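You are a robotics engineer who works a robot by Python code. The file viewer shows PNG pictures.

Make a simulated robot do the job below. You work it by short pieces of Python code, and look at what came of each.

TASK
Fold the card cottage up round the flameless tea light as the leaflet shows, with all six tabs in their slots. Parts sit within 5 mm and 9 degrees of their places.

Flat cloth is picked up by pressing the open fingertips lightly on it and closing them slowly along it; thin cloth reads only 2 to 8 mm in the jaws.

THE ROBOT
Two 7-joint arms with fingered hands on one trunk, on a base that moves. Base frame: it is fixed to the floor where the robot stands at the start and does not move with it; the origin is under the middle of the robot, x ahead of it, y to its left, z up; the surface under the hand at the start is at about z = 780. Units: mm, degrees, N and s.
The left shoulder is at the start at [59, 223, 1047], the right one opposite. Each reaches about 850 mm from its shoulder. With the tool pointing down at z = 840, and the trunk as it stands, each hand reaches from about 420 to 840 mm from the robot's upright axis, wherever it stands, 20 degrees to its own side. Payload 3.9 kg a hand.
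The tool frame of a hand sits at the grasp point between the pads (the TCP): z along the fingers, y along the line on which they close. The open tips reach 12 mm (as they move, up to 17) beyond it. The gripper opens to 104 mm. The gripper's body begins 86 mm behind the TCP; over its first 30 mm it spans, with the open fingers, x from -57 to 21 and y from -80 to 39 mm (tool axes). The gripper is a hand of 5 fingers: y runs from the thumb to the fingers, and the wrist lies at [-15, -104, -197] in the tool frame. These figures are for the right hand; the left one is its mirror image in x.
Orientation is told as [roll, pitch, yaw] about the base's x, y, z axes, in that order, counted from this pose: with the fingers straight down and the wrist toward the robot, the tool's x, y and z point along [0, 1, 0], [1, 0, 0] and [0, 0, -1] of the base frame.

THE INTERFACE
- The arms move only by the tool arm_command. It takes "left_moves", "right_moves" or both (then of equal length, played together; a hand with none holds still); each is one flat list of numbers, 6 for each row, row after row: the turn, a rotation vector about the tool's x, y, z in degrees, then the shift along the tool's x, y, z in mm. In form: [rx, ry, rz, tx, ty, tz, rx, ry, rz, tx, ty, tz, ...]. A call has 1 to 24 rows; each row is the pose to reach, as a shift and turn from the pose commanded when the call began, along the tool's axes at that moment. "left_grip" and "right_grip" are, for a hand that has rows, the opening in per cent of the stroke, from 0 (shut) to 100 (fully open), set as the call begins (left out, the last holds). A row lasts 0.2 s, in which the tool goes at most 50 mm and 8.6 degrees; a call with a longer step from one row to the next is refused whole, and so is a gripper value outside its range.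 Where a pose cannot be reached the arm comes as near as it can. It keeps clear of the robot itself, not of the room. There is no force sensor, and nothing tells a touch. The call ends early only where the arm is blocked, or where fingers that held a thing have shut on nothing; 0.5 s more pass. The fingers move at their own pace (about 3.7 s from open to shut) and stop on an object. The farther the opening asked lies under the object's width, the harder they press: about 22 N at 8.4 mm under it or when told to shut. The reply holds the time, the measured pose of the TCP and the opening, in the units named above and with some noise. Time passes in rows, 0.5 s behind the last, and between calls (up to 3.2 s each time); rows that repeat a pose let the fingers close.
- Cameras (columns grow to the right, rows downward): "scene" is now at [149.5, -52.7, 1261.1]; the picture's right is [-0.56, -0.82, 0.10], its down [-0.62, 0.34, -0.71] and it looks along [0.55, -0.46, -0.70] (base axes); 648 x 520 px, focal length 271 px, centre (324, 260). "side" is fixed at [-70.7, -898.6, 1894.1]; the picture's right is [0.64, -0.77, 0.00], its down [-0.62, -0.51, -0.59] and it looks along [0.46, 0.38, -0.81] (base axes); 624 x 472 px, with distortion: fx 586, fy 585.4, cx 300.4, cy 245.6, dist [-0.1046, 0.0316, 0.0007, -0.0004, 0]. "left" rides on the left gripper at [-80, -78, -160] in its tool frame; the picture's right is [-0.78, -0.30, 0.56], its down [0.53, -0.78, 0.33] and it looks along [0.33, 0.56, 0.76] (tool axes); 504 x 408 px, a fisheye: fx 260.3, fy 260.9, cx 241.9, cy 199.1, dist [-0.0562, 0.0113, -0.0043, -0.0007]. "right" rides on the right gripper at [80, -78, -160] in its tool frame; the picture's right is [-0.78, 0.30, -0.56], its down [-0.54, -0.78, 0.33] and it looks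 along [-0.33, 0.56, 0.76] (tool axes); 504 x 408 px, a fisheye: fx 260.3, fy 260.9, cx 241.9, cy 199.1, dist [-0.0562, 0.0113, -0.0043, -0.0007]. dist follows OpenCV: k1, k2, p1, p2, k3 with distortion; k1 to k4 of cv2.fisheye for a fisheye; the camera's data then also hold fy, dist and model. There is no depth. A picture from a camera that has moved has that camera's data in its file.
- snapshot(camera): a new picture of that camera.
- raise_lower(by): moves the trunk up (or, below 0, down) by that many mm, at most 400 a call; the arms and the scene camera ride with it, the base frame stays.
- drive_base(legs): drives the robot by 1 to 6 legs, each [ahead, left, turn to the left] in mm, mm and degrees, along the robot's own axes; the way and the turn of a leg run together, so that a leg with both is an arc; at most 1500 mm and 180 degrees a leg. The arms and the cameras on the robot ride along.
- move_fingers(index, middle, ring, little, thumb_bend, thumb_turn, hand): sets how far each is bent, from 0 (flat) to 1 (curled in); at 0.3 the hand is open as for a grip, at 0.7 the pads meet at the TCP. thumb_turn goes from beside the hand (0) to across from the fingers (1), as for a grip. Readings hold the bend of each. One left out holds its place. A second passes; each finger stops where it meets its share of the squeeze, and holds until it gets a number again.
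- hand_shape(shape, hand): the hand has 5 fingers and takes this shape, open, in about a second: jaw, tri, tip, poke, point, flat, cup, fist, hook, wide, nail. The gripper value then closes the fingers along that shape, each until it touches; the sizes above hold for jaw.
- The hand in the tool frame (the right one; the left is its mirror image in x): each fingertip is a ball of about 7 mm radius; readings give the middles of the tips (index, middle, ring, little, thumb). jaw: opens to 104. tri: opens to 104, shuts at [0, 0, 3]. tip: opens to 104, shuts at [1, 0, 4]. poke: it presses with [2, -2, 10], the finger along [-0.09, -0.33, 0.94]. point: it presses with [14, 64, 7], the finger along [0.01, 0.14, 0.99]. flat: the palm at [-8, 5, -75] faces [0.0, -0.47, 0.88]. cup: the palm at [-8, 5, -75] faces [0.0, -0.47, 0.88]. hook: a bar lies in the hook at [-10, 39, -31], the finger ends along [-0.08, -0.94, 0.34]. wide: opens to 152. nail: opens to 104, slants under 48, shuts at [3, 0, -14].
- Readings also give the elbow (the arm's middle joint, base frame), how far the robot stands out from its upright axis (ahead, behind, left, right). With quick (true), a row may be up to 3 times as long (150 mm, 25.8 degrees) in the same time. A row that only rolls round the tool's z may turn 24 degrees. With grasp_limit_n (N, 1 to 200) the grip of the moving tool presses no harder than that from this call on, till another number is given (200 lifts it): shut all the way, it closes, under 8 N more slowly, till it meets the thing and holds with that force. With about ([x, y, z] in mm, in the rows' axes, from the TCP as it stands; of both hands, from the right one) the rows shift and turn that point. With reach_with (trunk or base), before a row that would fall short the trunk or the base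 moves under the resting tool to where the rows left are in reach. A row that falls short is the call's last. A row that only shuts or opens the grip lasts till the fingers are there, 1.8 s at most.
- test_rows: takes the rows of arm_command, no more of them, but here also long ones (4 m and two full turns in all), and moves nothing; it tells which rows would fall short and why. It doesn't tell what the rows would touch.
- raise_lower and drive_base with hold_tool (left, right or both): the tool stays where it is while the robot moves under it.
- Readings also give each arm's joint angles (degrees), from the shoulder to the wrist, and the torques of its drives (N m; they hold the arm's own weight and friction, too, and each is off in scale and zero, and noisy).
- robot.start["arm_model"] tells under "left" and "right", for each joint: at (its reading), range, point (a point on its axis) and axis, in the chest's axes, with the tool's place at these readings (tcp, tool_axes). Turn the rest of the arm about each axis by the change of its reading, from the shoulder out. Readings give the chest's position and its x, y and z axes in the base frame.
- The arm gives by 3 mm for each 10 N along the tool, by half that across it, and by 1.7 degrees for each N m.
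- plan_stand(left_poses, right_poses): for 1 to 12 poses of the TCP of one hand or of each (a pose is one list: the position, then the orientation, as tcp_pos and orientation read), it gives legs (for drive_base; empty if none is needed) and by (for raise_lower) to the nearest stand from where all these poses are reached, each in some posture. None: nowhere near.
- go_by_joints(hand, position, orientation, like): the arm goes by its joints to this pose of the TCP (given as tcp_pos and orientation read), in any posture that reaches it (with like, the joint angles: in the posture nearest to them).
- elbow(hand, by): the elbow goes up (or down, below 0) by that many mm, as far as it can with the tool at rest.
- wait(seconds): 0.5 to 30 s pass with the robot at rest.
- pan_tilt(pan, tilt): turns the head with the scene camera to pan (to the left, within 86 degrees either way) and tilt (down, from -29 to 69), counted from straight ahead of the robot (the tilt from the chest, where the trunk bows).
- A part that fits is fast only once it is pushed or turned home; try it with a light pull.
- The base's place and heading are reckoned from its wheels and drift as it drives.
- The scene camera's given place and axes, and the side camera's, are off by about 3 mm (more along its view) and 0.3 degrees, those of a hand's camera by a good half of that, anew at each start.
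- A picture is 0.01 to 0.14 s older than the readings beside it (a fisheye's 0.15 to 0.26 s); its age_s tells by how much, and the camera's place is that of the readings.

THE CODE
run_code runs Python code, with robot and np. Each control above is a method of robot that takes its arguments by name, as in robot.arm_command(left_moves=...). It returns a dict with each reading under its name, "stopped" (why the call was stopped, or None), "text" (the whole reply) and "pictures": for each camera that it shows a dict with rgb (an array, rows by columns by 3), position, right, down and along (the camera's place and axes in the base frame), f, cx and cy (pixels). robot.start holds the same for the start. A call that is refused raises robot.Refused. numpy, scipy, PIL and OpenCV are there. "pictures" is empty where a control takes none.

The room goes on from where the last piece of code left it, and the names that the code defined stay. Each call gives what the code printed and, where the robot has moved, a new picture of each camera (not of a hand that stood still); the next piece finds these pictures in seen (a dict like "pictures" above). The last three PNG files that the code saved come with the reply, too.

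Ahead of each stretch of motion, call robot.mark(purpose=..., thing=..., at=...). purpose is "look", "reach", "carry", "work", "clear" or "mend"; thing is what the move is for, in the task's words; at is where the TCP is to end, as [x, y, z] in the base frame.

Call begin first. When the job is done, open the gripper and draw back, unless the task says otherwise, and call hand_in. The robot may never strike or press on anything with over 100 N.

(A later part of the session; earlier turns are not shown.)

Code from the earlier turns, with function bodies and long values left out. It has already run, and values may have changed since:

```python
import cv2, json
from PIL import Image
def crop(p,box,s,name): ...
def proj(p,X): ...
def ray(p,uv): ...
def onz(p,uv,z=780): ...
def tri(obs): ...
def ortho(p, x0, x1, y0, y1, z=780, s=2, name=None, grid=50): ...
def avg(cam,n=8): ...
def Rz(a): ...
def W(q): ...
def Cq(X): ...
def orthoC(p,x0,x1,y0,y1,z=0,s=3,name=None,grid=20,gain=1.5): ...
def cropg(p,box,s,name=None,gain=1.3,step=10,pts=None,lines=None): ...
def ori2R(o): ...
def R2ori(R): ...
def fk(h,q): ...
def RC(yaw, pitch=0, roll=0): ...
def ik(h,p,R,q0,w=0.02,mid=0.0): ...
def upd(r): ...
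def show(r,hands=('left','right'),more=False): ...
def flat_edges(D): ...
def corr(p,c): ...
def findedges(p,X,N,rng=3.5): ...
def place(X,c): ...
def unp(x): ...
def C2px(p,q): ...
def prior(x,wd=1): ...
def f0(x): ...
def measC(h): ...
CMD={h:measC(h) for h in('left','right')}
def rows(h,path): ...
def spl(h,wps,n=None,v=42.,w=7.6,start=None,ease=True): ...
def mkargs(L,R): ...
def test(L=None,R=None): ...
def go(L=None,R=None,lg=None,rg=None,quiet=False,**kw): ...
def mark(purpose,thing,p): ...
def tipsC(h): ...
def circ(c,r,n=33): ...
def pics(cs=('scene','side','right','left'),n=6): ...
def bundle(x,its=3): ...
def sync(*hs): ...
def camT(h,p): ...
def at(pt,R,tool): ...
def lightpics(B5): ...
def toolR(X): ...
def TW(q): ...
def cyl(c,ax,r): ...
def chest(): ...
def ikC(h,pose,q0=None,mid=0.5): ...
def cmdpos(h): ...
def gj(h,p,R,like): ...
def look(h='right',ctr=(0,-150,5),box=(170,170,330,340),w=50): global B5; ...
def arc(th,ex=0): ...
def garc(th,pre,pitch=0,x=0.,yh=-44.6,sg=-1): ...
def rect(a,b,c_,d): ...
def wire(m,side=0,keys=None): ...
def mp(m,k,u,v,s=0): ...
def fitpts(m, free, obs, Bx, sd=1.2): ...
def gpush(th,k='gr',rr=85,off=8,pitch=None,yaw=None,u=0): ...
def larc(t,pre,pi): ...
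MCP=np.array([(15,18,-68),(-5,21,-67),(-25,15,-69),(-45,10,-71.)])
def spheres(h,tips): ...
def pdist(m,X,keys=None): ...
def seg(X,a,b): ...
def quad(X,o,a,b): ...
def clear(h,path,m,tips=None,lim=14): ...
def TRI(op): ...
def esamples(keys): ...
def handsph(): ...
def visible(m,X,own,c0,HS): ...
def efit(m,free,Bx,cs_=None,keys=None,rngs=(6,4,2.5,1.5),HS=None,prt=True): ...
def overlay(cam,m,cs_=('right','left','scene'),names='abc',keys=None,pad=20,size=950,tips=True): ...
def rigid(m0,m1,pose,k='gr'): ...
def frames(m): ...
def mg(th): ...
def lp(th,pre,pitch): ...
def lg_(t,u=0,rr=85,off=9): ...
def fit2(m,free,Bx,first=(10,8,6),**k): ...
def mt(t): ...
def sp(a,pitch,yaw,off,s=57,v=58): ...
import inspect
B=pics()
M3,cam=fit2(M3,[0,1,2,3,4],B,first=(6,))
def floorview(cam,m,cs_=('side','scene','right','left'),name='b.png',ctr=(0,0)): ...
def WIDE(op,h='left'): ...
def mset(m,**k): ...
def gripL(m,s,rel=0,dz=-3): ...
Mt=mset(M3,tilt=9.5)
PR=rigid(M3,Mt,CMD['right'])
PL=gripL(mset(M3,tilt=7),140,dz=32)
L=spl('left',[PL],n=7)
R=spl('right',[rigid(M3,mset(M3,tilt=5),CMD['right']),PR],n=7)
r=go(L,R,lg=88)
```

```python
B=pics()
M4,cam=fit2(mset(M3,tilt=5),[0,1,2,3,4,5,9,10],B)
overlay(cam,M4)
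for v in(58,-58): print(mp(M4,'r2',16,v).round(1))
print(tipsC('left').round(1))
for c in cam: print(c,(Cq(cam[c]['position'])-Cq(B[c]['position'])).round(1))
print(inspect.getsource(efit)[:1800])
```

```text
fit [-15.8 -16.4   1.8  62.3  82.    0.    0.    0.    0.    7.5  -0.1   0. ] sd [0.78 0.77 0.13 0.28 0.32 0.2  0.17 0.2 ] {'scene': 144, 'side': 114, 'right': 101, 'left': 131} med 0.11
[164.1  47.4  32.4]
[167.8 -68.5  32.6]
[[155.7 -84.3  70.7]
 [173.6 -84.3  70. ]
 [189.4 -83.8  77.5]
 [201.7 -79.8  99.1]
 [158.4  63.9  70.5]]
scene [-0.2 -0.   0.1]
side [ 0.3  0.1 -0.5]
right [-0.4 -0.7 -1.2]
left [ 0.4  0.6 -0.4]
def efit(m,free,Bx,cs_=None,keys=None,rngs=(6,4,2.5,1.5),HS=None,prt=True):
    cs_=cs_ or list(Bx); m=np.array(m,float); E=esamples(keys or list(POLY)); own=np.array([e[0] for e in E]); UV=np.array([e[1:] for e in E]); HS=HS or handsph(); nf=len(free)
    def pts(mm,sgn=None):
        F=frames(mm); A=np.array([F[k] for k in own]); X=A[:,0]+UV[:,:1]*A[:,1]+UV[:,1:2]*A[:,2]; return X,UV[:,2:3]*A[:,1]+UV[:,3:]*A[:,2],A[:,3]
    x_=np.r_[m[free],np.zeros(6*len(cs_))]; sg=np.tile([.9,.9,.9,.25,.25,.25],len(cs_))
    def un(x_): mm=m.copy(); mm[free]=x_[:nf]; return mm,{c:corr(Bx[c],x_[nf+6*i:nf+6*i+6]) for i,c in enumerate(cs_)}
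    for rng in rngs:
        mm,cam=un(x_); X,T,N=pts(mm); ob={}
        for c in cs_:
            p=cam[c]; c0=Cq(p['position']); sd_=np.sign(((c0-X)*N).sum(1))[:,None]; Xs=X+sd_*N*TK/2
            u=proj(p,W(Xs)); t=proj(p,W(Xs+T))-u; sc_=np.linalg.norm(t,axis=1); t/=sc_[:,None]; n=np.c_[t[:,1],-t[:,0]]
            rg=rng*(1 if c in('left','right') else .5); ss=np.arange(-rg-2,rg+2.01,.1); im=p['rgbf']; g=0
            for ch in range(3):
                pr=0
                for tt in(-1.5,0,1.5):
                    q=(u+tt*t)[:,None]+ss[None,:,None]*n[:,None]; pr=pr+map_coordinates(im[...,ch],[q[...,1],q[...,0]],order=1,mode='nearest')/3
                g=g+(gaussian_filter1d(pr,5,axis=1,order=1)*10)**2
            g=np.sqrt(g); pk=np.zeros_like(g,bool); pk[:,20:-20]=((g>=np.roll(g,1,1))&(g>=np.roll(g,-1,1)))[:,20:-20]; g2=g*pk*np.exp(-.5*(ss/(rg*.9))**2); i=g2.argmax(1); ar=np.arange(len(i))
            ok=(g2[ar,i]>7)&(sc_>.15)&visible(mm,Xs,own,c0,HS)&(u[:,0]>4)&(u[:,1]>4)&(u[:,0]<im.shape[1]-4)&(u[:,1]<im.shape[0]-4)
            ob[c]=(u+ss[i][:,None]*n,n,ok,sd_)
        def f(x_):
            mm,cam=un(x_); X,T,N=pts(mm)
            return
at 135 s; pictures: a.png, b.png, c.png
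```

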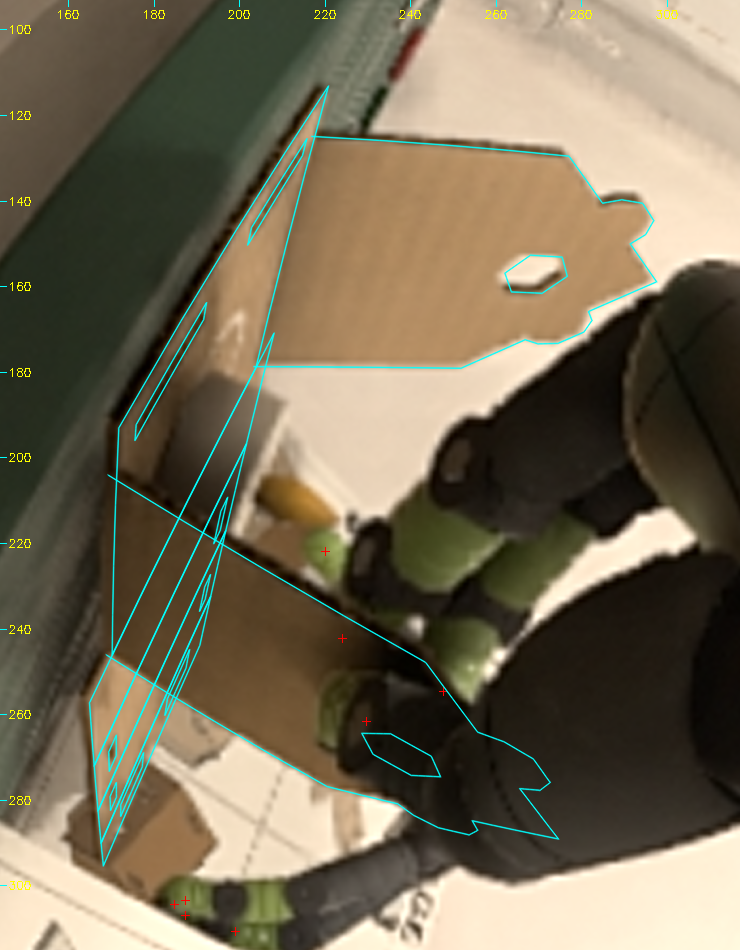

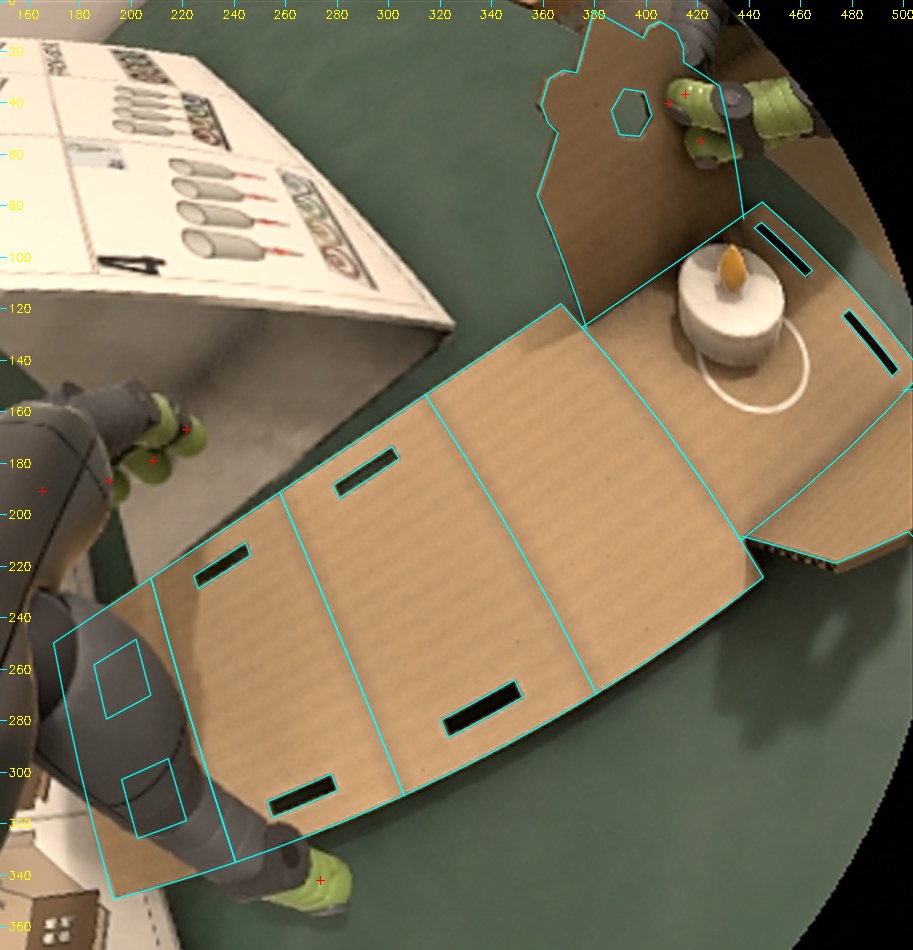

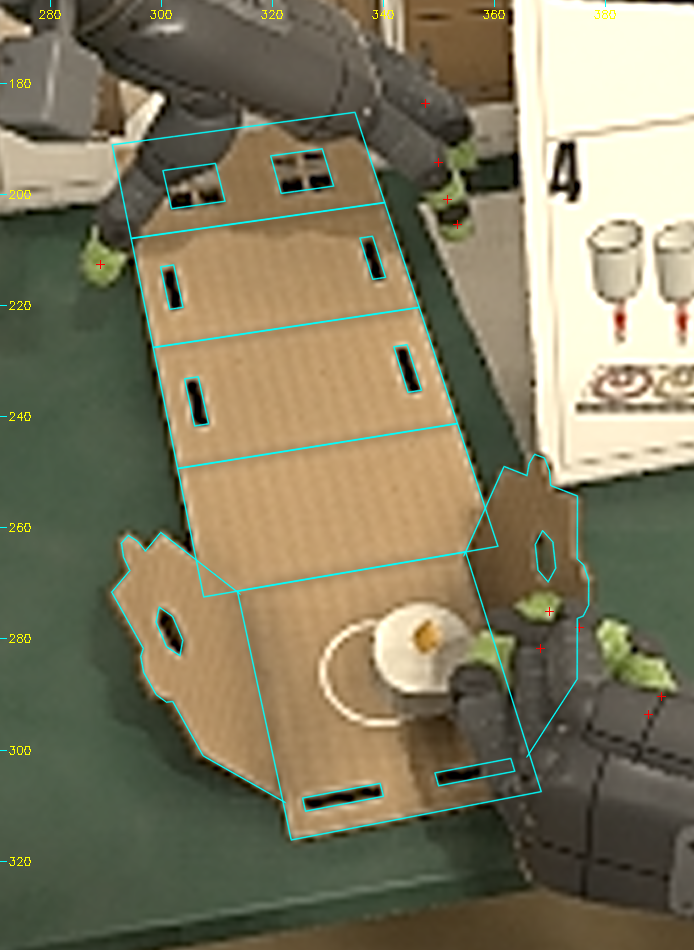

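```python
PL=gripL(M4,138,dz=-6); print(PL[0])
L=spl('left',[PL],n=4); clear('left',L,M4,lim=20)
mark('reach','the card cottage (roof strip)',PL[0])
r=go(L,quiet=True)
r=go([PL]*2,lg=71,grasp_limit_n=6)
B=pics()
M5,cam=fit2(M4,[0,1,2,3,4,5,9,10],B,first=(6,))
overlay(cam,M5,cs_=('left','right'))
o,u,v,n=frames(M5)['r2']; print((tipsC('left')-o)@np.array([u,v,n]).T)
```

```text
[164.9194634  -10.59231129  26.31490334]
left {'r1': (9.6, 'iT', 3), 'r2': (6.6, 't1.0', 3), 'front': (19.8, 'rT', 3)}
left err [-2.4 -0.5 -0.1] [-0.3  0.3  0.3]
left err [-2.4 -0.1 -0.2] [-0.1  0.2  0. ]
t 138.1 stopped None
left C [162.5 -10.7  26.1] [  7.3  -0.1 -88.2] open 113.4 wide [0.26, 0.29, 0.29, 0.34, 0.11, 0.97] 
  q [89.3, 18.7, -77.1, 58.6, 95.6, -59.8, -44.3] elbow [-55. 318. 217.] 
  tips [[-6.1, 63.4, 0.8], [11.5, 62.3, 2.1], [28.2, 62.2, -1.3], [43.1, 53.8, -18.2], [-1.3, -64.9, -1.7]] 
  tq [19.39, 0.94, 6.46, 2.38, 0.25, 0.72, -0.1]
fit [-17.8 -18.1   3.3  62.2  88.3  -0.5   0.    0.    0.    6.6   2.7   0. ] sd [0.93 0.78 0.14 0.29 0.32 0.22 0.17 0.2 ] {'scene': 114, 'side': 120, 'right': 91, 'left': 102} med 0.13
[[  6.36851604 -64.92783892  -0.94242827]
 [ 24.00943618 -64.22103069  -1.92138622]
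 [ 40.63561788 -64.25561068   1.82412928]
 [ 55.35011757 -55.27841453  18.58937453]
 [ 13.62149859  63.22144123  -4.8585794 ]]
at 138 s; pictures: scene, left, side, a.png, b.png
```

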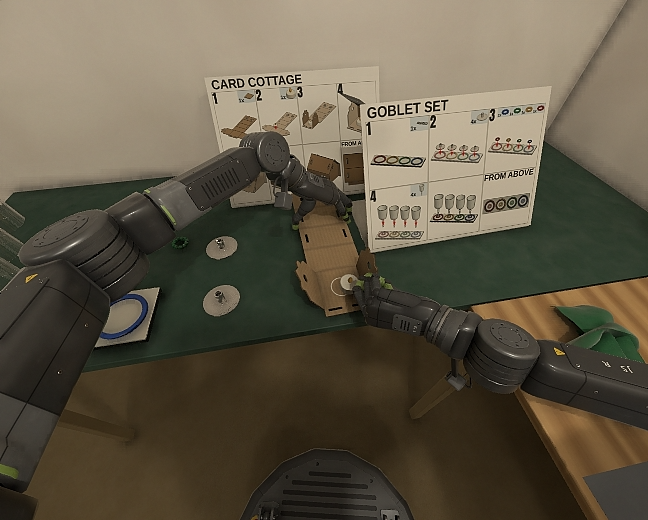

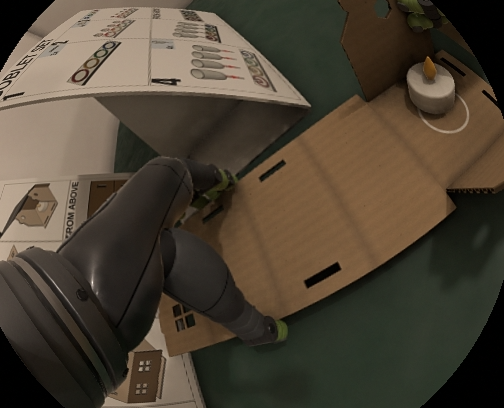

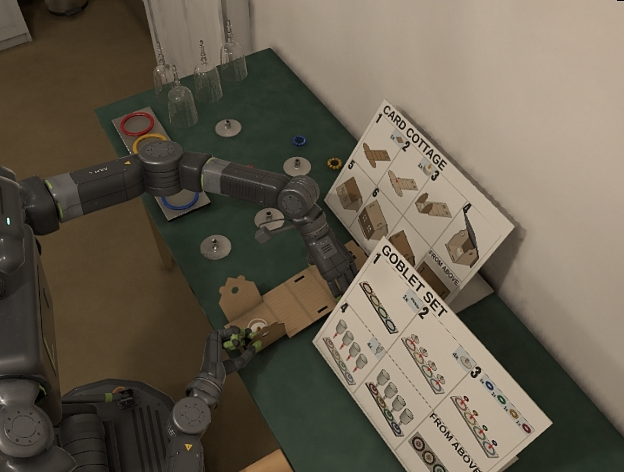

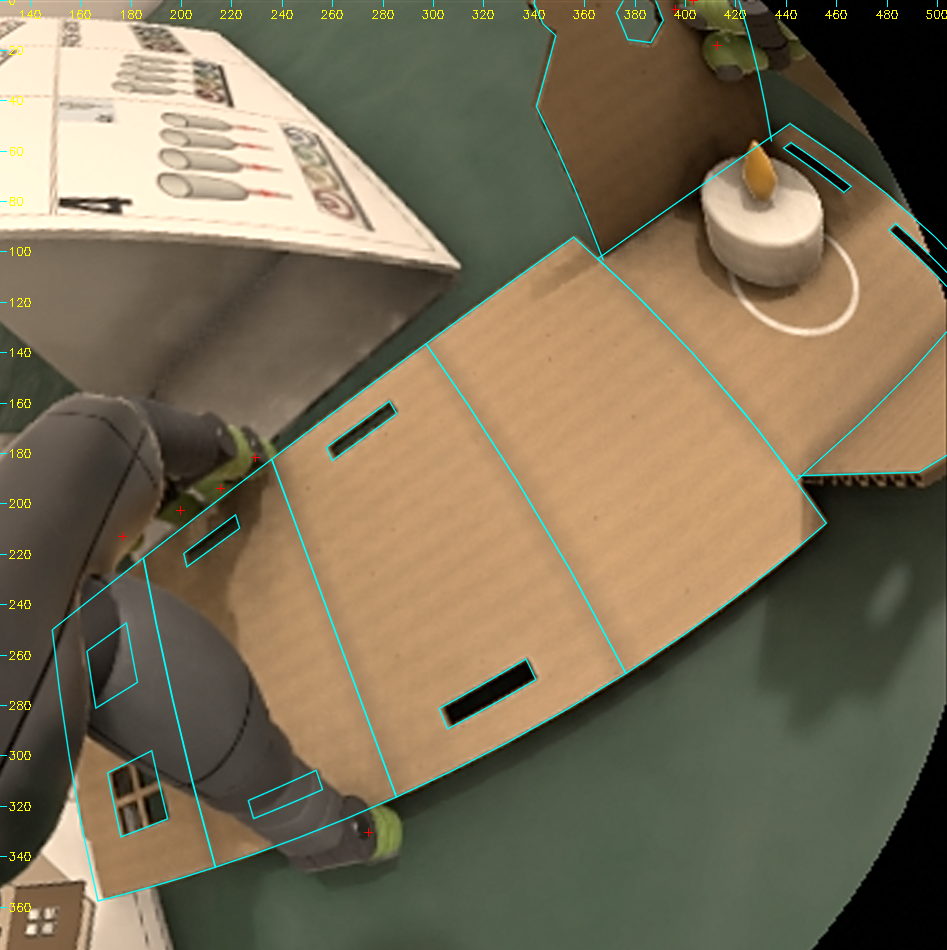

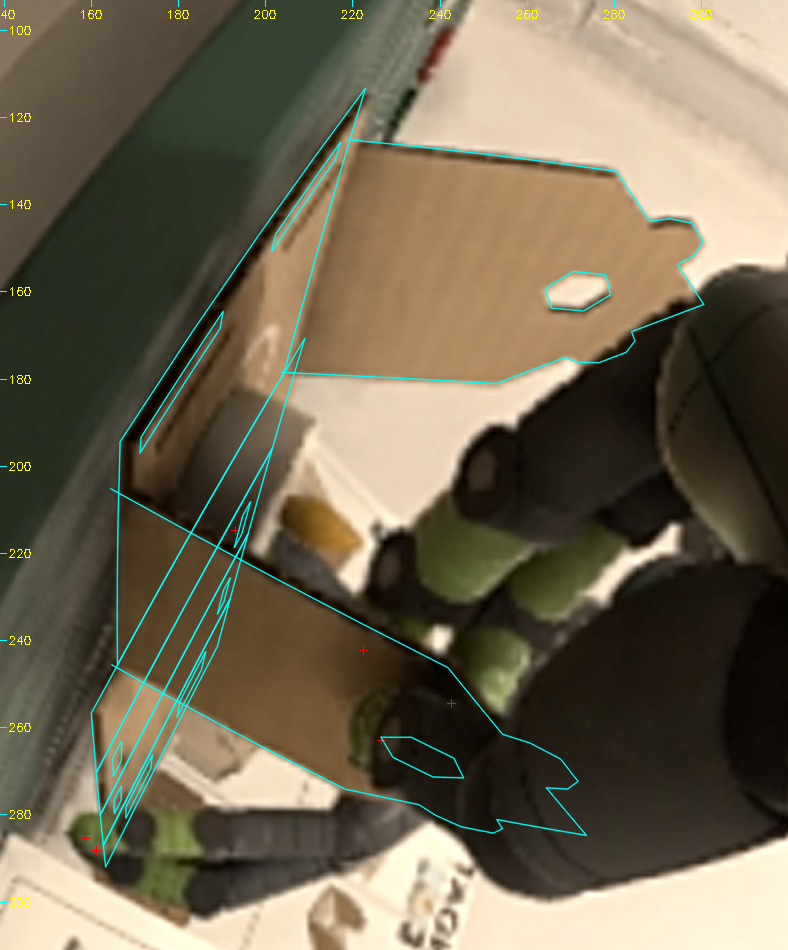

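```python
M5,cam=fit2(mset(M5,z=1.5),[0,1,2,3,4,5,6,7,9,10,11],B,first=(8,6))
overlay(cam,M5,cs_=('right',))
o,u,v,n=frames(M5)['r2']; print(((tipsC('left')-o)@np.array([u,v,n]).T).round(1))
for uv in[(-57,45),(-57,-45),(44,45),(44,-45)]: print(mp(M5,'floor',*uv).round(1))
floorview(cam,M5,cs_=('side','scene','left'),ctr=(-2.3,-15.4))
p=B['left']; cropg(p,(170,150,320,370),4,'c.png',step=20,gain=1.6)
```

```text
fit [-18.1 -18.5   3.3  62.2  88.4  -0.7   0.8   0.6   0.    6.1   2.5   2.5] sd [0.85 0.77 0.15 0.31 0.32 0.49 0.71 0.67 0.21 0.21 0.69] {'scene': 117, 'side': 121, 'right': 91, 'left': 100} med 0.14
[[  6.3 -64.8  -2.1]
 [ 23.9 -64.1  -3.2]
 [ 40.6 -64.2   0.3]
 [ 55.5 -55.3  16.9]
 [ 13.6  63.3  -5.7]]
[-77.7  23.    7.5]
[-72.5 -66.7   3.5]
[22.6 28.3 18.3]
[ 27.8 -61.4  14.3]
at 138 s; pictures: a.png, b.png, c.png
```

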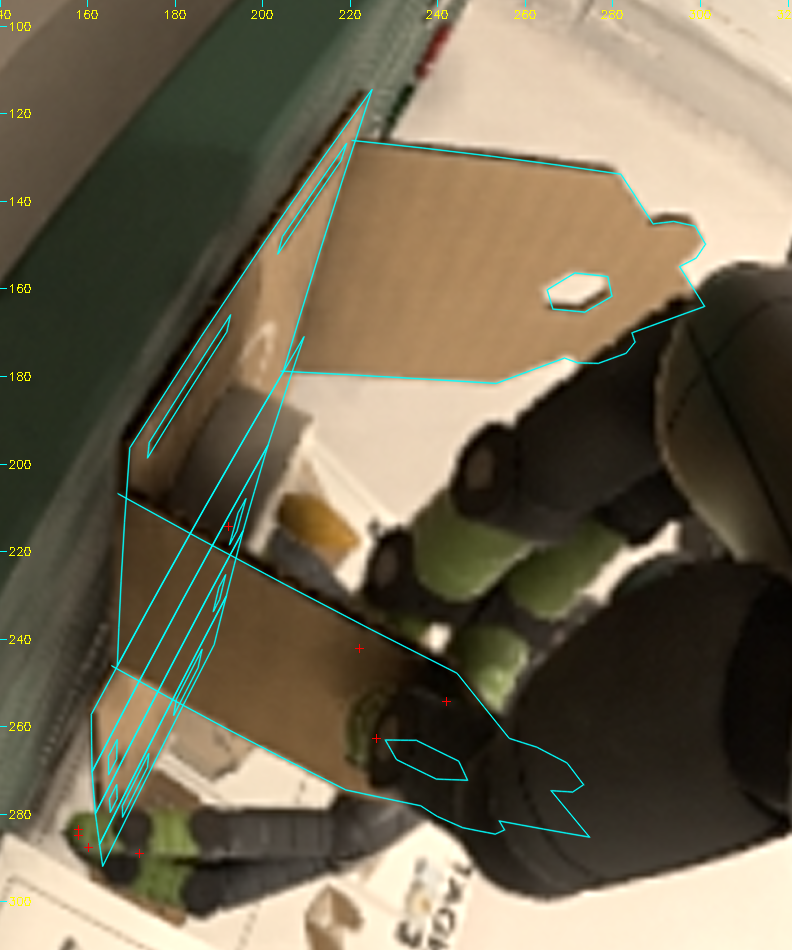

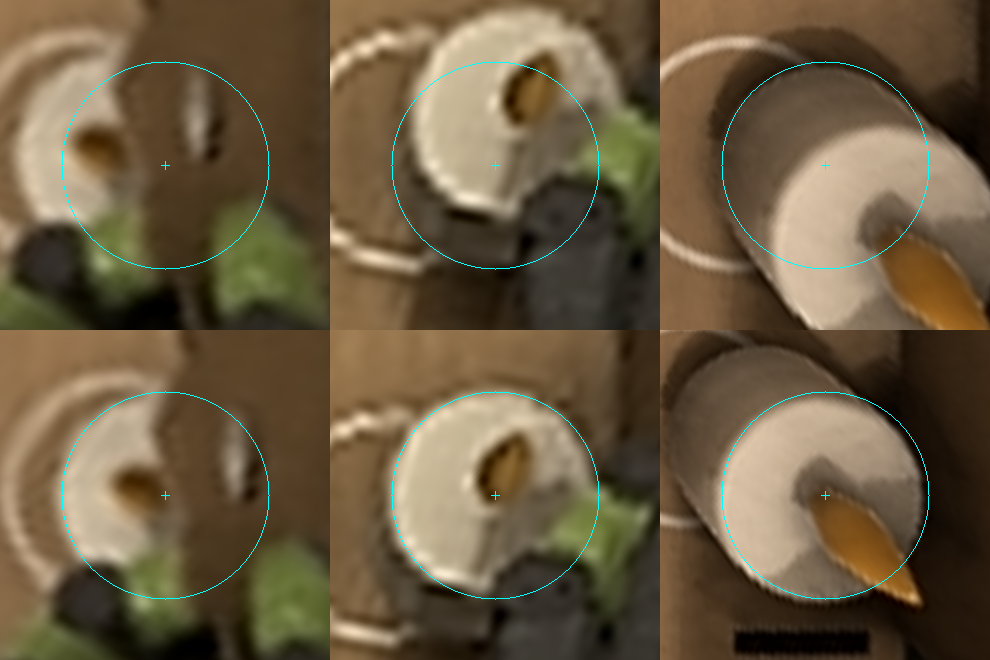

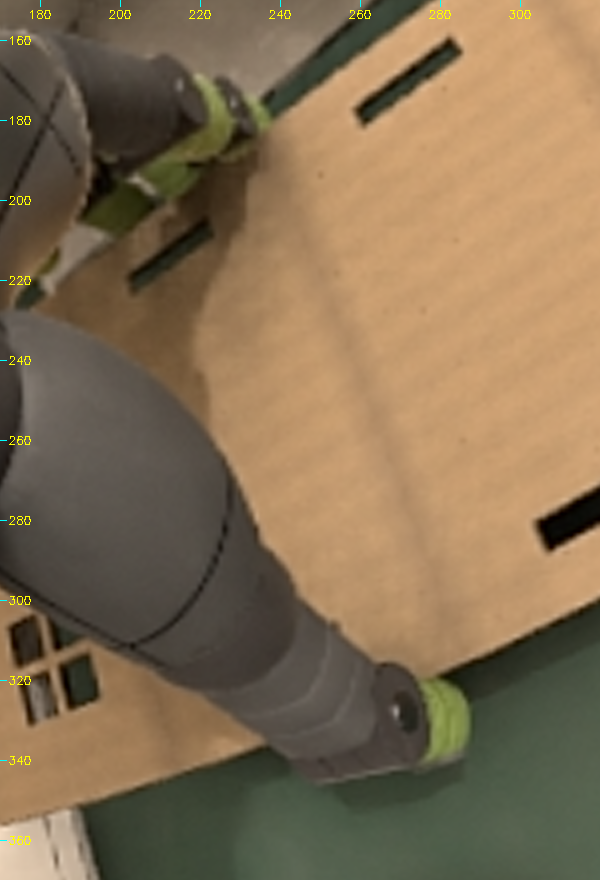

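```python
M5r=mset(M5,a1=0,a2=0,a3=0)
M6=mset(M5r,x=0,y=10,yaw=2,gr=64,tilt=4.2,roll=0,z=0)
def fp(m,q): o,u,v,n=frames(m)['floor']; return o+q[0]*u+q[1]*v+q[2]*n
PL=rigid(M5r,M6,CMD['left'],'r2'); PL=(PL[0]+[0,0,0.3],PL[1])
IT=np.array([8.3,27,4.])
PR=at(fp(M6,(-9,-43,33)),RC(90,0,-58),IT)
L=[CMD['left']]*2+spl('left',[PL],n=6); R=[CMD['right']]*2+spl('right',[PR],n=6)
print(PL[0],R2ori(PL[1]),PR[0])
clear('left',[PL],M6,lim=20)
for q in[(-9,-43,33),(-8.5,-42.5,15),(-5,-25.5,15),(-6,-31,7)]: clear('right',[at(fp(M6,q),RC(90,0,-58),IT)],M6,TRI(40),lim=12)
test(L,R)
```

```text
[183.67915631  14.7744586   14.09861127] [  5.68312644  -2.5766951  -89.3869196 ] [ -9.10510995 -60.37930295  46.58260194]
left {'r1': (3.4, 'iT', 0), 'r2': (-1.7, 'rT', 0), 'front': (10.2, 'lT', 0), 'table': (4.2, 't1.0', 0)}
right {'gr': (-1.9, 'rD', 0)}
right {'floor': (7.5, 'iT', 0), 'gr': (-9.3, 'rD', 0), 'light': (4.1, 'iD', 0)}
right {'floor': (7.5, 'iT', 0), 'gr': (5.9, 'rD', 0), 'flame': (-3.1, 'mD', 0), 'light': (-5.9, 'iD', 0)}
right {'floor': (-0.5, 'iT', 0), 'gr': (-2.5, 'rD', 0), 'table': (5.2, 'iT', 0), 'flame': (2.0, 'mD', 0), 'light': (-6.7, 'iD', 0)}
every row is in reach
left fingertips at the last pose, as now bent (base frame): [[507.0, -545.0, 796.0], [524.0, -550.0, 797.0], [539.0, -555.0, 801.0], [555.0, -551.0, 819.0], [554.0, -426.0, 794.0]]
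right fingertips at the last pose, as now bent (base frame): [[325.0, -489.0, 818.0], [332.0, -493.0, 834.0], [285.0, -482.0, 883.0], [287.0, -483.0, 896.0], [324.0, -503.0, 825.0]]
at 138 s; pictures: scene, side
```

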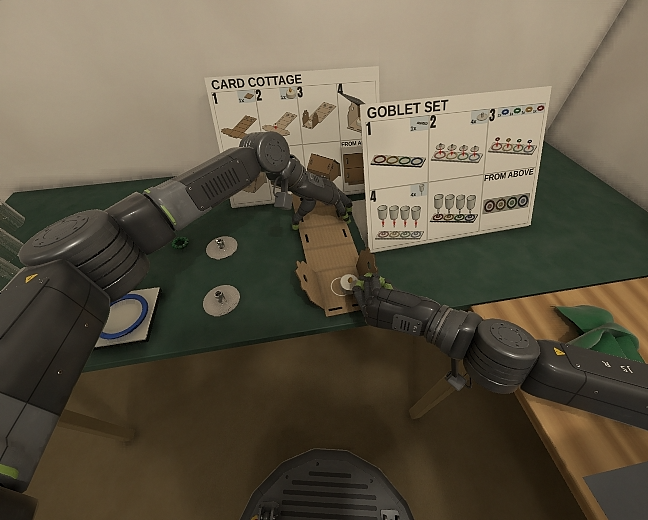

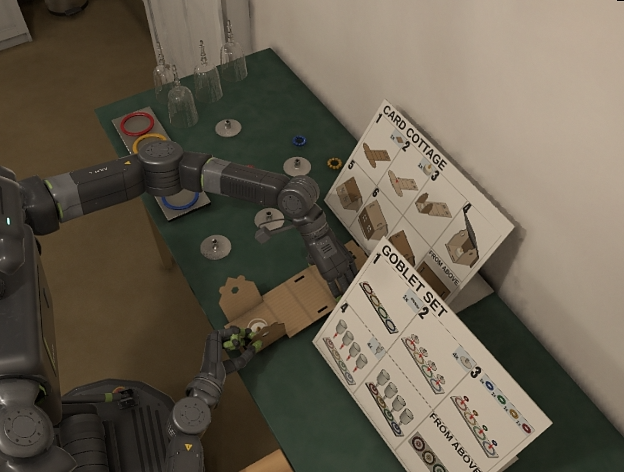

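```python
src=inspect.getsource(clear).replace("Sp,rad,nm=spheres(h,LAST[h+'_fingertips'] if tips is None else tips); best={}","best={}").replace("        mm=m[i] if isinstance(m,list) else m\n","        mm=m[i] if isinstance(m,list) else m\n        Sp,rad,nm=spheres(h,LAST[h+'_fingertips'] if tips is None else tips(i) if callable(tips) else tips)\n").replace("o,_,_,n=frames(mm)['floor']","o,u_,v_,n=frames(mm)['floor']; o=o+LO[0]*u_+LO[1]*v_")
exec(src); CLEAR_SRC=src
TT=np.array([0,-32,3.])
for yaw,pit,rol in[(70,-6,-55),(75,-6,-50),(70,-5,-45),(80,-5,-45)]:
    Rr=RC(yaw,pit,rol); print(yaw,pit,rol)
    for q,lo in[((-8.5,-43,15),(-3,-15)),((-5,-25.5,13),(0,0)),((-9,-30,8),(0,0))]:
        LO=lo; P=at(fp(M6,q),Rr,TT); clear('right',[P],M6,TRI(48),lim=9)
    print((P[0]+np.array(TRI(48))@Rr.T).round(1).tolist(),ikC('right',P)[0].round())
```

```text
70 -6 -55
right {'floor': (5.3, 'iT', 0), 'gl': (2.4, 'iP', 0), 'gr': (-3.1, 't0.8', 0), 'light': (1.0, 't1.0', 0)}
right {'floor': (3.3, 'iT', 0), 'gl': (-9.2, 'im', 0), 'light': (-1.5, 't1.0', 0)}
right {'floor': (-1.7, 'iT', 0), 'gl': (-9.7, 'iP', 0), 'gr': (5.6, 't0.8', 0), 'table': (4.0, 't1.0', 0), 'flame': (7.8, 'rm', 0), 'light': (3.8, 't1.0', 0)}
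[[9.0, 40.7, 12.3], [17.4, 36.1, 25.7], [-32.9, 9.3, 69.0], [-33.6, 6.7, 81.4], [-8.7, -20.3, 12.5]] [ 60.  30. -77. 123.   3. -59.  -3.]
75 -6 -50
right {'floor': (5.5, 't1.0', 0), 'gl': (5.7, 'iP', 0), 'gr': (-4.3, 't0.8', 0), 'light': (1.0, 't1.0', 0)}
right {'floor': (3.5, 't1.0', 0), 'gl': (-10.7, 'iP', 0), 'light': (-1.5, 't1.0', 0)}
right {'floor': (-1.5, 't1.0', 0), 'gl': (-9.1, 'iP', 0), 'gr': (4.3, 't0.8', 0), 'table': (4.0, 't1.0', 0), 'flame': (8.3, 'rm', 0), 'light': (3.8, 't1.0', 0)}
[[3.1, 42.1, 12.7], [13.0, 38.1, 25.2], [-30.8, 5.6, 71.7], [-30.2, 2.6, 84.0], [-8.7, -20.3, 12.5]] [ 66.  33. -79. 123.  15. -52.  -4.]
70 -5 -45
right {'floor': (5.1, 'iT', 0), 'gl': (6.0, 'iP', 0), 'gr': (-2.6, 't0.8', 0), 'light': (1.0, 't1.0', 0)}
right {'floor': (3.1, 'iT', 0), 'gl': (-10.4, 'iP', 0), 'light': (-1.5, 't1.0', 0)}
right {'floor': (-1.9, 'iT', 0), 'gl': (-8.8, 'iP', 0), 'gr': (6.0, 't0.8', 0), 'table': (4.0, 't1.0', 0), 'flame': (7.6, 'rm', 0), 'light': (3.8, 't1.0', 0)}
[[7.9, 41.0, 12.0], [18.5, 36.0, 23.6], [-23.4, 6.5, 73.5], [-22.0, 3.3, 85.7], [-8.7, -20.3, 12.5]] [ 68.  30. -78. 122.  19. -59.  -1.]
80 -5 -45
right {'floor': (5.5, 't1.0', 0), 'gl': (8.2, 'iP', 0), 'gr': (-5.2, 't0.8', 0), 'light': (1.0, 't1.0', 0)}
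right {'floor': (3.5, 't1.0', 0), 'gl': (-8.2, 'iP', 0), 'light': (-1.5, 't1.0', 0)}
right {'floor': (-1.5, 't1.0', 0), 'gl': (-6.5, 'iP', 0), 'gr': (3.4, 't0.8', 0), 'table': (4.0, 't1.0', 0), 'flame': (8.1, 'rm', 0), 'light': (3.8, 't1.0', 0)}
[[-3.0, 42.9, 12.0], [8.3, 39.9, 23.6], [-27.9, 3.5, 73.5], [-25.9, 0.7, 85.7], [-8.7, -20.3, 12.5]] [ 74.  35. -83. 121.  28. -46.  -8.]
at 138 s; pictures: none, as the robot has not moved
```

```python
JAW=np.array([[6,59,3],[-11,59,4],[-28,60,0],[-43,57,-19],[0,-60,2.]])
for yaw,pit,rol in[(90,0,-70),(88,0,-62),(86,0,-66),(92,0,-75),(88,6,-66)]:
    Rr=RC(yaw,pit,rol); print(yaw,pit,rol)
    for q,lo in[((-8.5,-42.5,16),(-3,-15)),((-5,-25.5,13),(0,0)),((-9,-30,8),(0,0))]:
        LO=lo; P=at(fp(M6,q),Rr,JAW[0]); clear('right',[P],M6,JAW,lim=9)
    q,e,J=ikC('right',P); print(q.round(),J[3].round())
```

```text
90 0 -70
right {'floor': (8.0, 'iT', 0), 'gr': (1.3, 'iT', 0), 'light': (2.0, 'iT', 0)}
right {'floor': (5.0, 'iT', 0), 'light': (-0.0, 'iT', 0)}
right {'floor': (-0.0, 'iT', 0), 'table': (5.5, 'iT', 0), 'light': (5.3, 'iT', 0)}
[ 64.  55. -83. 123.  -2. -19. -11.] [-370. -419.  150.]
88 0 -62
right {'floor': (8.0, 'iT', 0), 'gr': (1.3, 'iT', 0), 'light': (2.0, 'iT', 0)}
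right {'floor': (5.0, 'iT', 0), 'gr': (8.3, 'mM', 0), 'flame': (8.4, 'mD', 0), 'light': (-0.0, 'iT', 0)}
right {'floor': (0.0, 'iT', 0), 'table': (5.5, 'iT', 0), 'light': (5.3, 'mT', 0)}
[ 73.  54. -89. 124.  13. -25. -14.] [-351. -421.  175.]
86 0 -66
right {'floor': (8.0, 'iT', 0), 'gr': (1.3, 'iT', 0), 'light': (2.0, 'iT', 0)}
right {'floor': (5.0, 'iT', 0), 'flame': (8.6, 'mD', 0), 'light': (-0.0, 'iT', 0)}
right {'floor': (0.0, 'iT', 0), 'table': (5.5, 'iT', 0), 'light': (5.3, 'iT', 0)}
[ 66.  54. -83. 126.   3. -27. -12.] [-362. -417.  152.]
92 0 -75
right {'floor': (8.0, 'iT', 0), 'gr': (1.3, 'iT', 0), 'light': (2.0, 'iT', 0)}
right {'floor': (5.0, 'iT', 0), 'light': (-0.0, 'iT', 0)}
right {'floor': (-0.0, 'iT', 0), 'table': (5.5, 'iT', 0), 'light': (5.3, 'iT', 0)}
[ 57.  55. -78. 122. -11. -14. -10.] [-384. -416.  133.]
88 6 -66
right {'floor': (8.0, 'iT', 0), 'gr': (1.3, 'iT', 0), 'light': (2.0, 'iT', 0)}
right {'floor': (5.0, 'iT', 0), 'flame': (7.0, 'mD', 0), 'light': (-0.0, 'iT', 0)}
right {'floor': (0.0, 'iT', 0), 'table': (5.5, 'iT', 0), 'light': (3.9, 'mT', 0)}
[ 73.  53. -88. 126.  11. -30. -19.] [-347. -418.  172.]
at 138 s; pictures: none, as the robot has not moved
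```

```python
LO=(-3,-15)
o,u,v,n=frames(M5)['floor']; print((measC('right')[0]-o)@np.array([u,v,n]).T)
PR=(fp(M6,(-26,-50,57)),RC(90,0,-70))
L=[CMD['left']]*2+spl('left',[PL],n=6); R=[CMD['right']]*2+spl('right',[PR],n=6)
clear('right',[PR],M6,TRI(57),lim=12); clear('right',[PR],M6,JAW,lim=12)
mark('mend','the tea light (slid off its ring)',PR[0])
r=go(L,R,rg=55)
r=robot.hand_shape(shape='jaw',hand='right'); show(r,['right'])
```

```text
[-24.99095205 -45.12322764  54.33653717]
right {'gr': (3.4, 't1.0', 0)}
right {}
left err [-2.  -0.2 -0.7] [-0.  -0.   0.2]
right err [ 0.7  0.6 -1.3] [-0.   0.  -0.1]
t 141.6 stopped None
left C [181.7  14.6  13.4] [  5.7  -2.6 -89.2] open 111.9 wide [0.28, 0.29, 0.29, 0.34, 0.17, 0.97] 
  q [87.0, 19.2, -73.2, 51.8, 100.0, -61.8, -54.5] elbow [-63. 322. 205.] 
  tips [[-6.1, 63.4, 0.8], [11.5, 62.3, 2.1], [27.2, 60.4, -0.3], [43.1, 53.8, -18.2], [0.3, -64.9, -1.7]] 
  tq [18.81, 1.25, 6.59, 2.8, 0.48, 0.68, 0.03]
right C [-27.8 -40.5  58.8] [-70.   -0.   89.9] open 57.8 tri [0.48, 0.48, 0.95, 0.96, 0.48, 1.0] 
  q [69.4, 51.6, -84.4, 131.6, 3.1, -31.2, -12.6] elbow [-346. -414.  160.] 
  tips [[9.2, 35.3, 4.0], [-8.9, 36.2, 3.6], [-25.0, -6.6, -56.3], [-35.6, -7.0, -61.6], [-0.4, -37.2, 2.7]] 
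  tq [10.91, 2.09, 5.49, 3.51, -0.62, 0.5, 0.01]
t 142.5 stopped None
right C [-27.8 -40.7  58.9] [-70.   -0.   89.9] open 96.8 jaw [0.33, 0.31, 0.36, 0.39, 0.34, 0.98] 
  q [69.5, 51.7, -84.5, 131.6, 3.1, -31.2, -12.6] elbow [-346. -414.  160.] 
  tips [[5.4, 54.3, 3.5], [-10.3, 58.0, 4.1], [-26.8, 50.1, 2.2], [-44.5, 50.4, -15.2], [-0.1, -58.3, 3.1]] 
  tq [10.97, 1.68, 5.69, 3.54, -0.62, 0.56, -0.01]
at 143 s; pictures: scene, right, left, side
```

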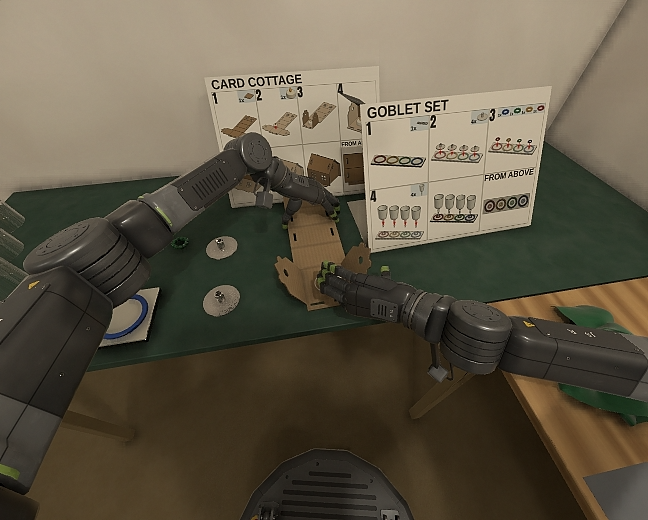

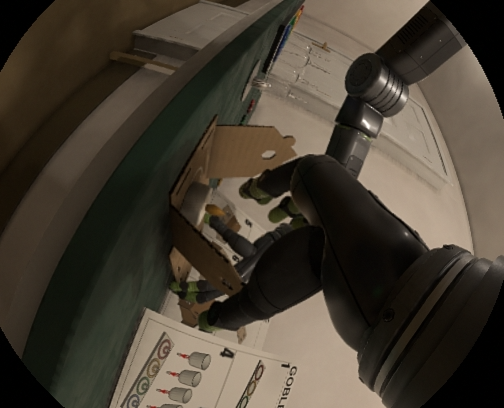

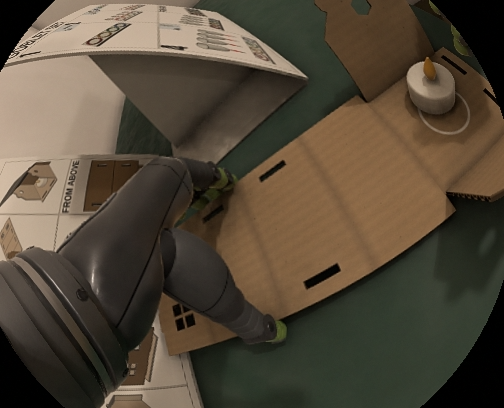

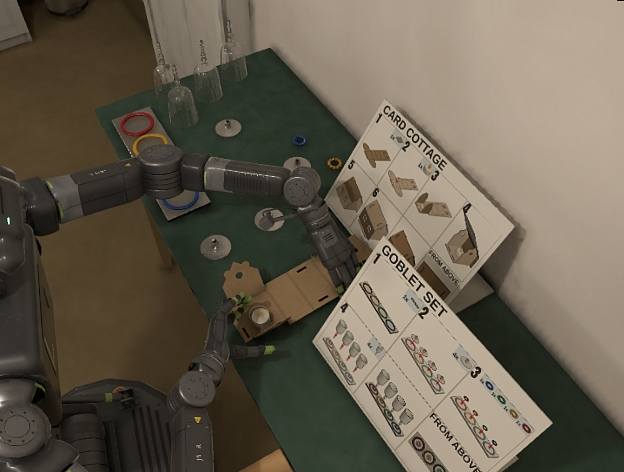

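```python
B=pics()
M7,cam=fit2(M6,[0,1,2,3,4,5,9,10,11],B,first=(8,6))
overlay(cam,M7,cs_=('right','side'),names='ac')
o,u,v,n=frames(M7)['r2']; print(((tipsC('left')-o)@np.array([u,v,n]).T).round(1))
floorview(cam,M7,cs_=('side','scene','left'),ctr=(-3,-15))
for c in cam: print(c,(Cq(cam[c]['position'])-Cq(B[c]['position'])).round(1))
```

```text
fit [ 1.7 11.4  1.3 62.  65.4  1.6  0.   0.   0.   2.7 -0.3  0.9] sd [0.76 0.77 0.13 0.26 0.28 0.21 0.19 0.18 0.76] {'scene': 120, 'side': 112, 'right': 109, 'left': 106} med 0.13
[[  6.1 -64.5  -1.2]
 [ 23.7 -63.6  -2.1]
 [ 39.3 -61.6   0.6]
 [ 54.8 -54.4  18.6]
 [ 13.   63.7  -3.8]]
scene [0.  0.1 0.3]
side [ 0.2  0.5 -0.3]
right [ 0.3 -0.6 -1.4]
left [-0.4 -0.1  1.1]
at 151 s; pictures: a.png, c.png, b.png
```

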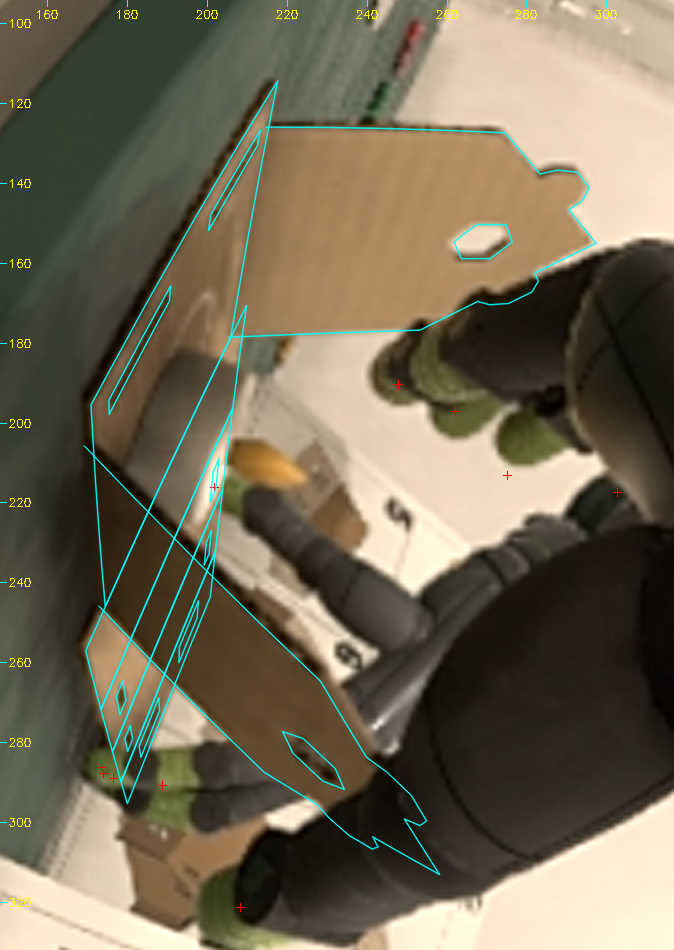

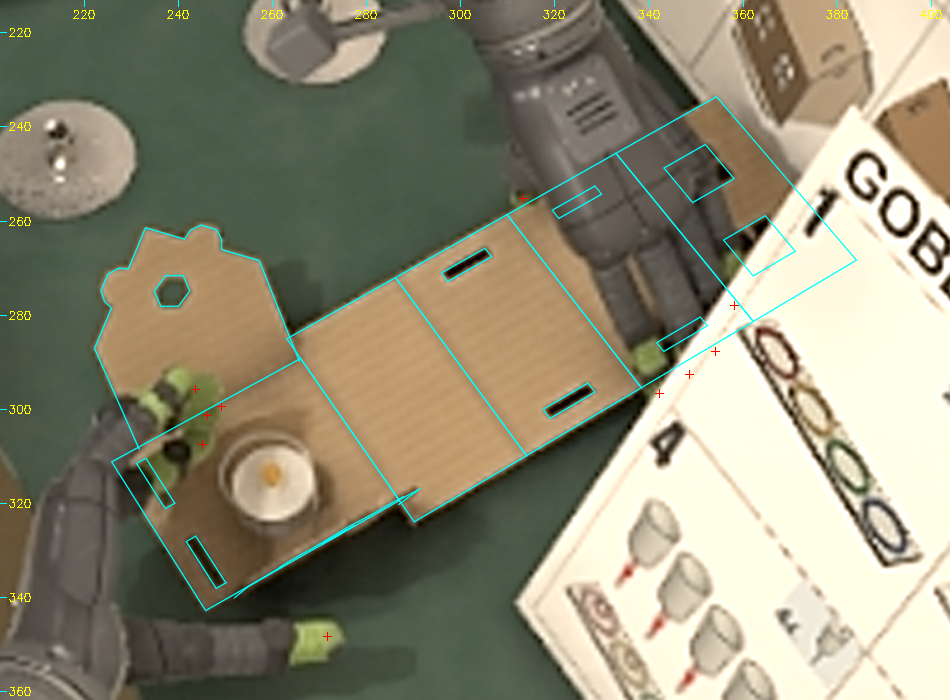

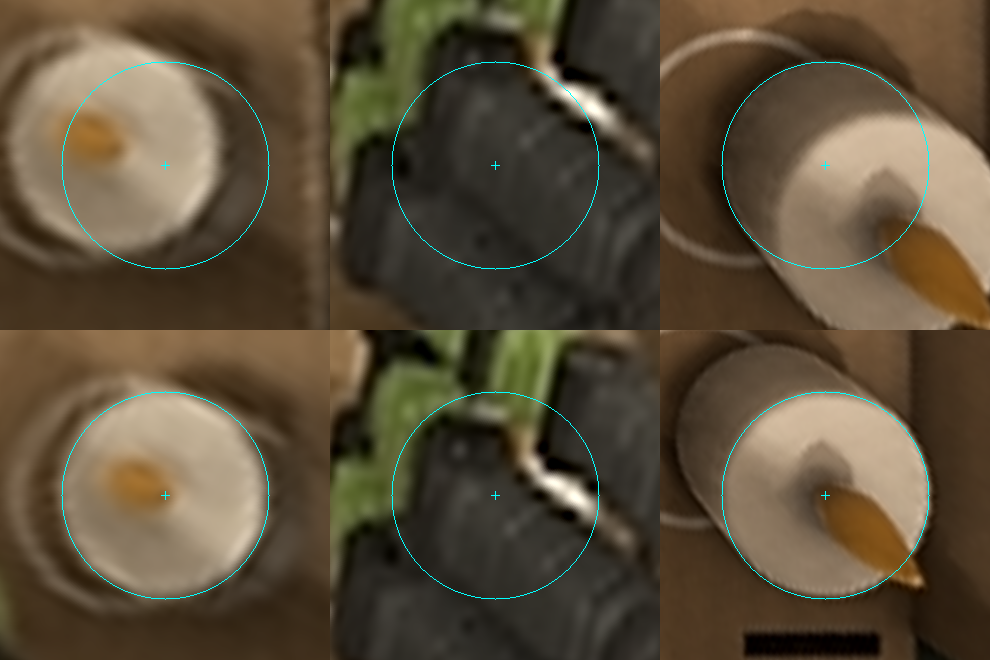

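```python
Rr=RC(90,0,-70); LO=(-2.5,-14.8)
def PI(q,m=M7): return at(fp(m,q),Rr,JAW[0])
R=spl('right',[PI((-14,-36,48)),PI((-7.3,-44,30)),PI((-7.3,-42.5,16))],n=6)
R+=spl('right',[PI((-4.3,-24.6,13.5))],n=4,start=R[-1])
clear('right',R[:6],M7,JAW,lim=10)
mark('mend','the tea light (back onto its ring)',R[-1][0])
r=go(None,R)
B=pics(n=3)
M8,cam=fit2(M7,[0,1,2,3,4,5,9,10,11],B,first=())
overlay(cam,M8,cs_=('right','left'),names='ac')
o,u,v,n=frames(M8)['r2']; print(((tipsC('left')-o)@np.array([u,v,n]).T).round(1))
o,u,v,n=frames(M8)['floor']; print(((tipsC('right')-o)@np.array([u,v,n]).T).round(1))
floorview(cam,M8,cs_=('side','scene','left'))
```

```text
right {'floor': (8.0, 'iT', 5), 'gr': (0.9, 'iT', 5), 'light': (2.1, 'iT', 5)}
right err [-0.7 -0.1  1.6] [-0.   0.  -0.1]
t 153.4 stopped None
right C [ -4.3 -72.3  26. ] [-70.   -0.   89.9] open 96.6 jaw [0.31, 0.3, 0.3, 0.3, 0.34, 0.97] 
  q [65.2, 53.4, -82.8, 123.1, 1.0, -20.6, -13.6] elbow [-365. -418.  148.] 
  tips [[6.1, 57.5, 2.8], [-11.0, 58.9, 4.0], [-27.1, 59.8, 0.1], [-43.2, 56.7, -19.3], [-1.2, -60.2, 1.1]] 
  tq [11.37, 1.97, 5.56, 3.15, -0.39, 0.4, 0.0]
fit [ 1.6 11.5  1.1 62.4 64.9  2.5  0.   0.   0.   2.5 -0.1  0.1] sd [0.85 0.8  0.14 0.31 0.46 0.28 0.21 0.22 0.7 ] {'scene': 110, 'side': 109, 'right': 92, 'left': 89} med 0.13
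[[  7.  -65.4  -0.8]
 [ 22.9 -64.1  -1. ]
 [ 40.7 -64.4   1.1]
 [ 56.  -55.2  18.5]
 [ 14.   62.9  -3.8]]
[[  -5.   -26.3   16. ]
 [   2.7  -25.1   31.3]
 [   5.2  -24.2   47.7]
 [  -6.6  -27.1   70. ]
 [  -6.2 -144.    23.2]]
at 157 s; pictures: scene, right, side, a.png, c.png, b.png
```

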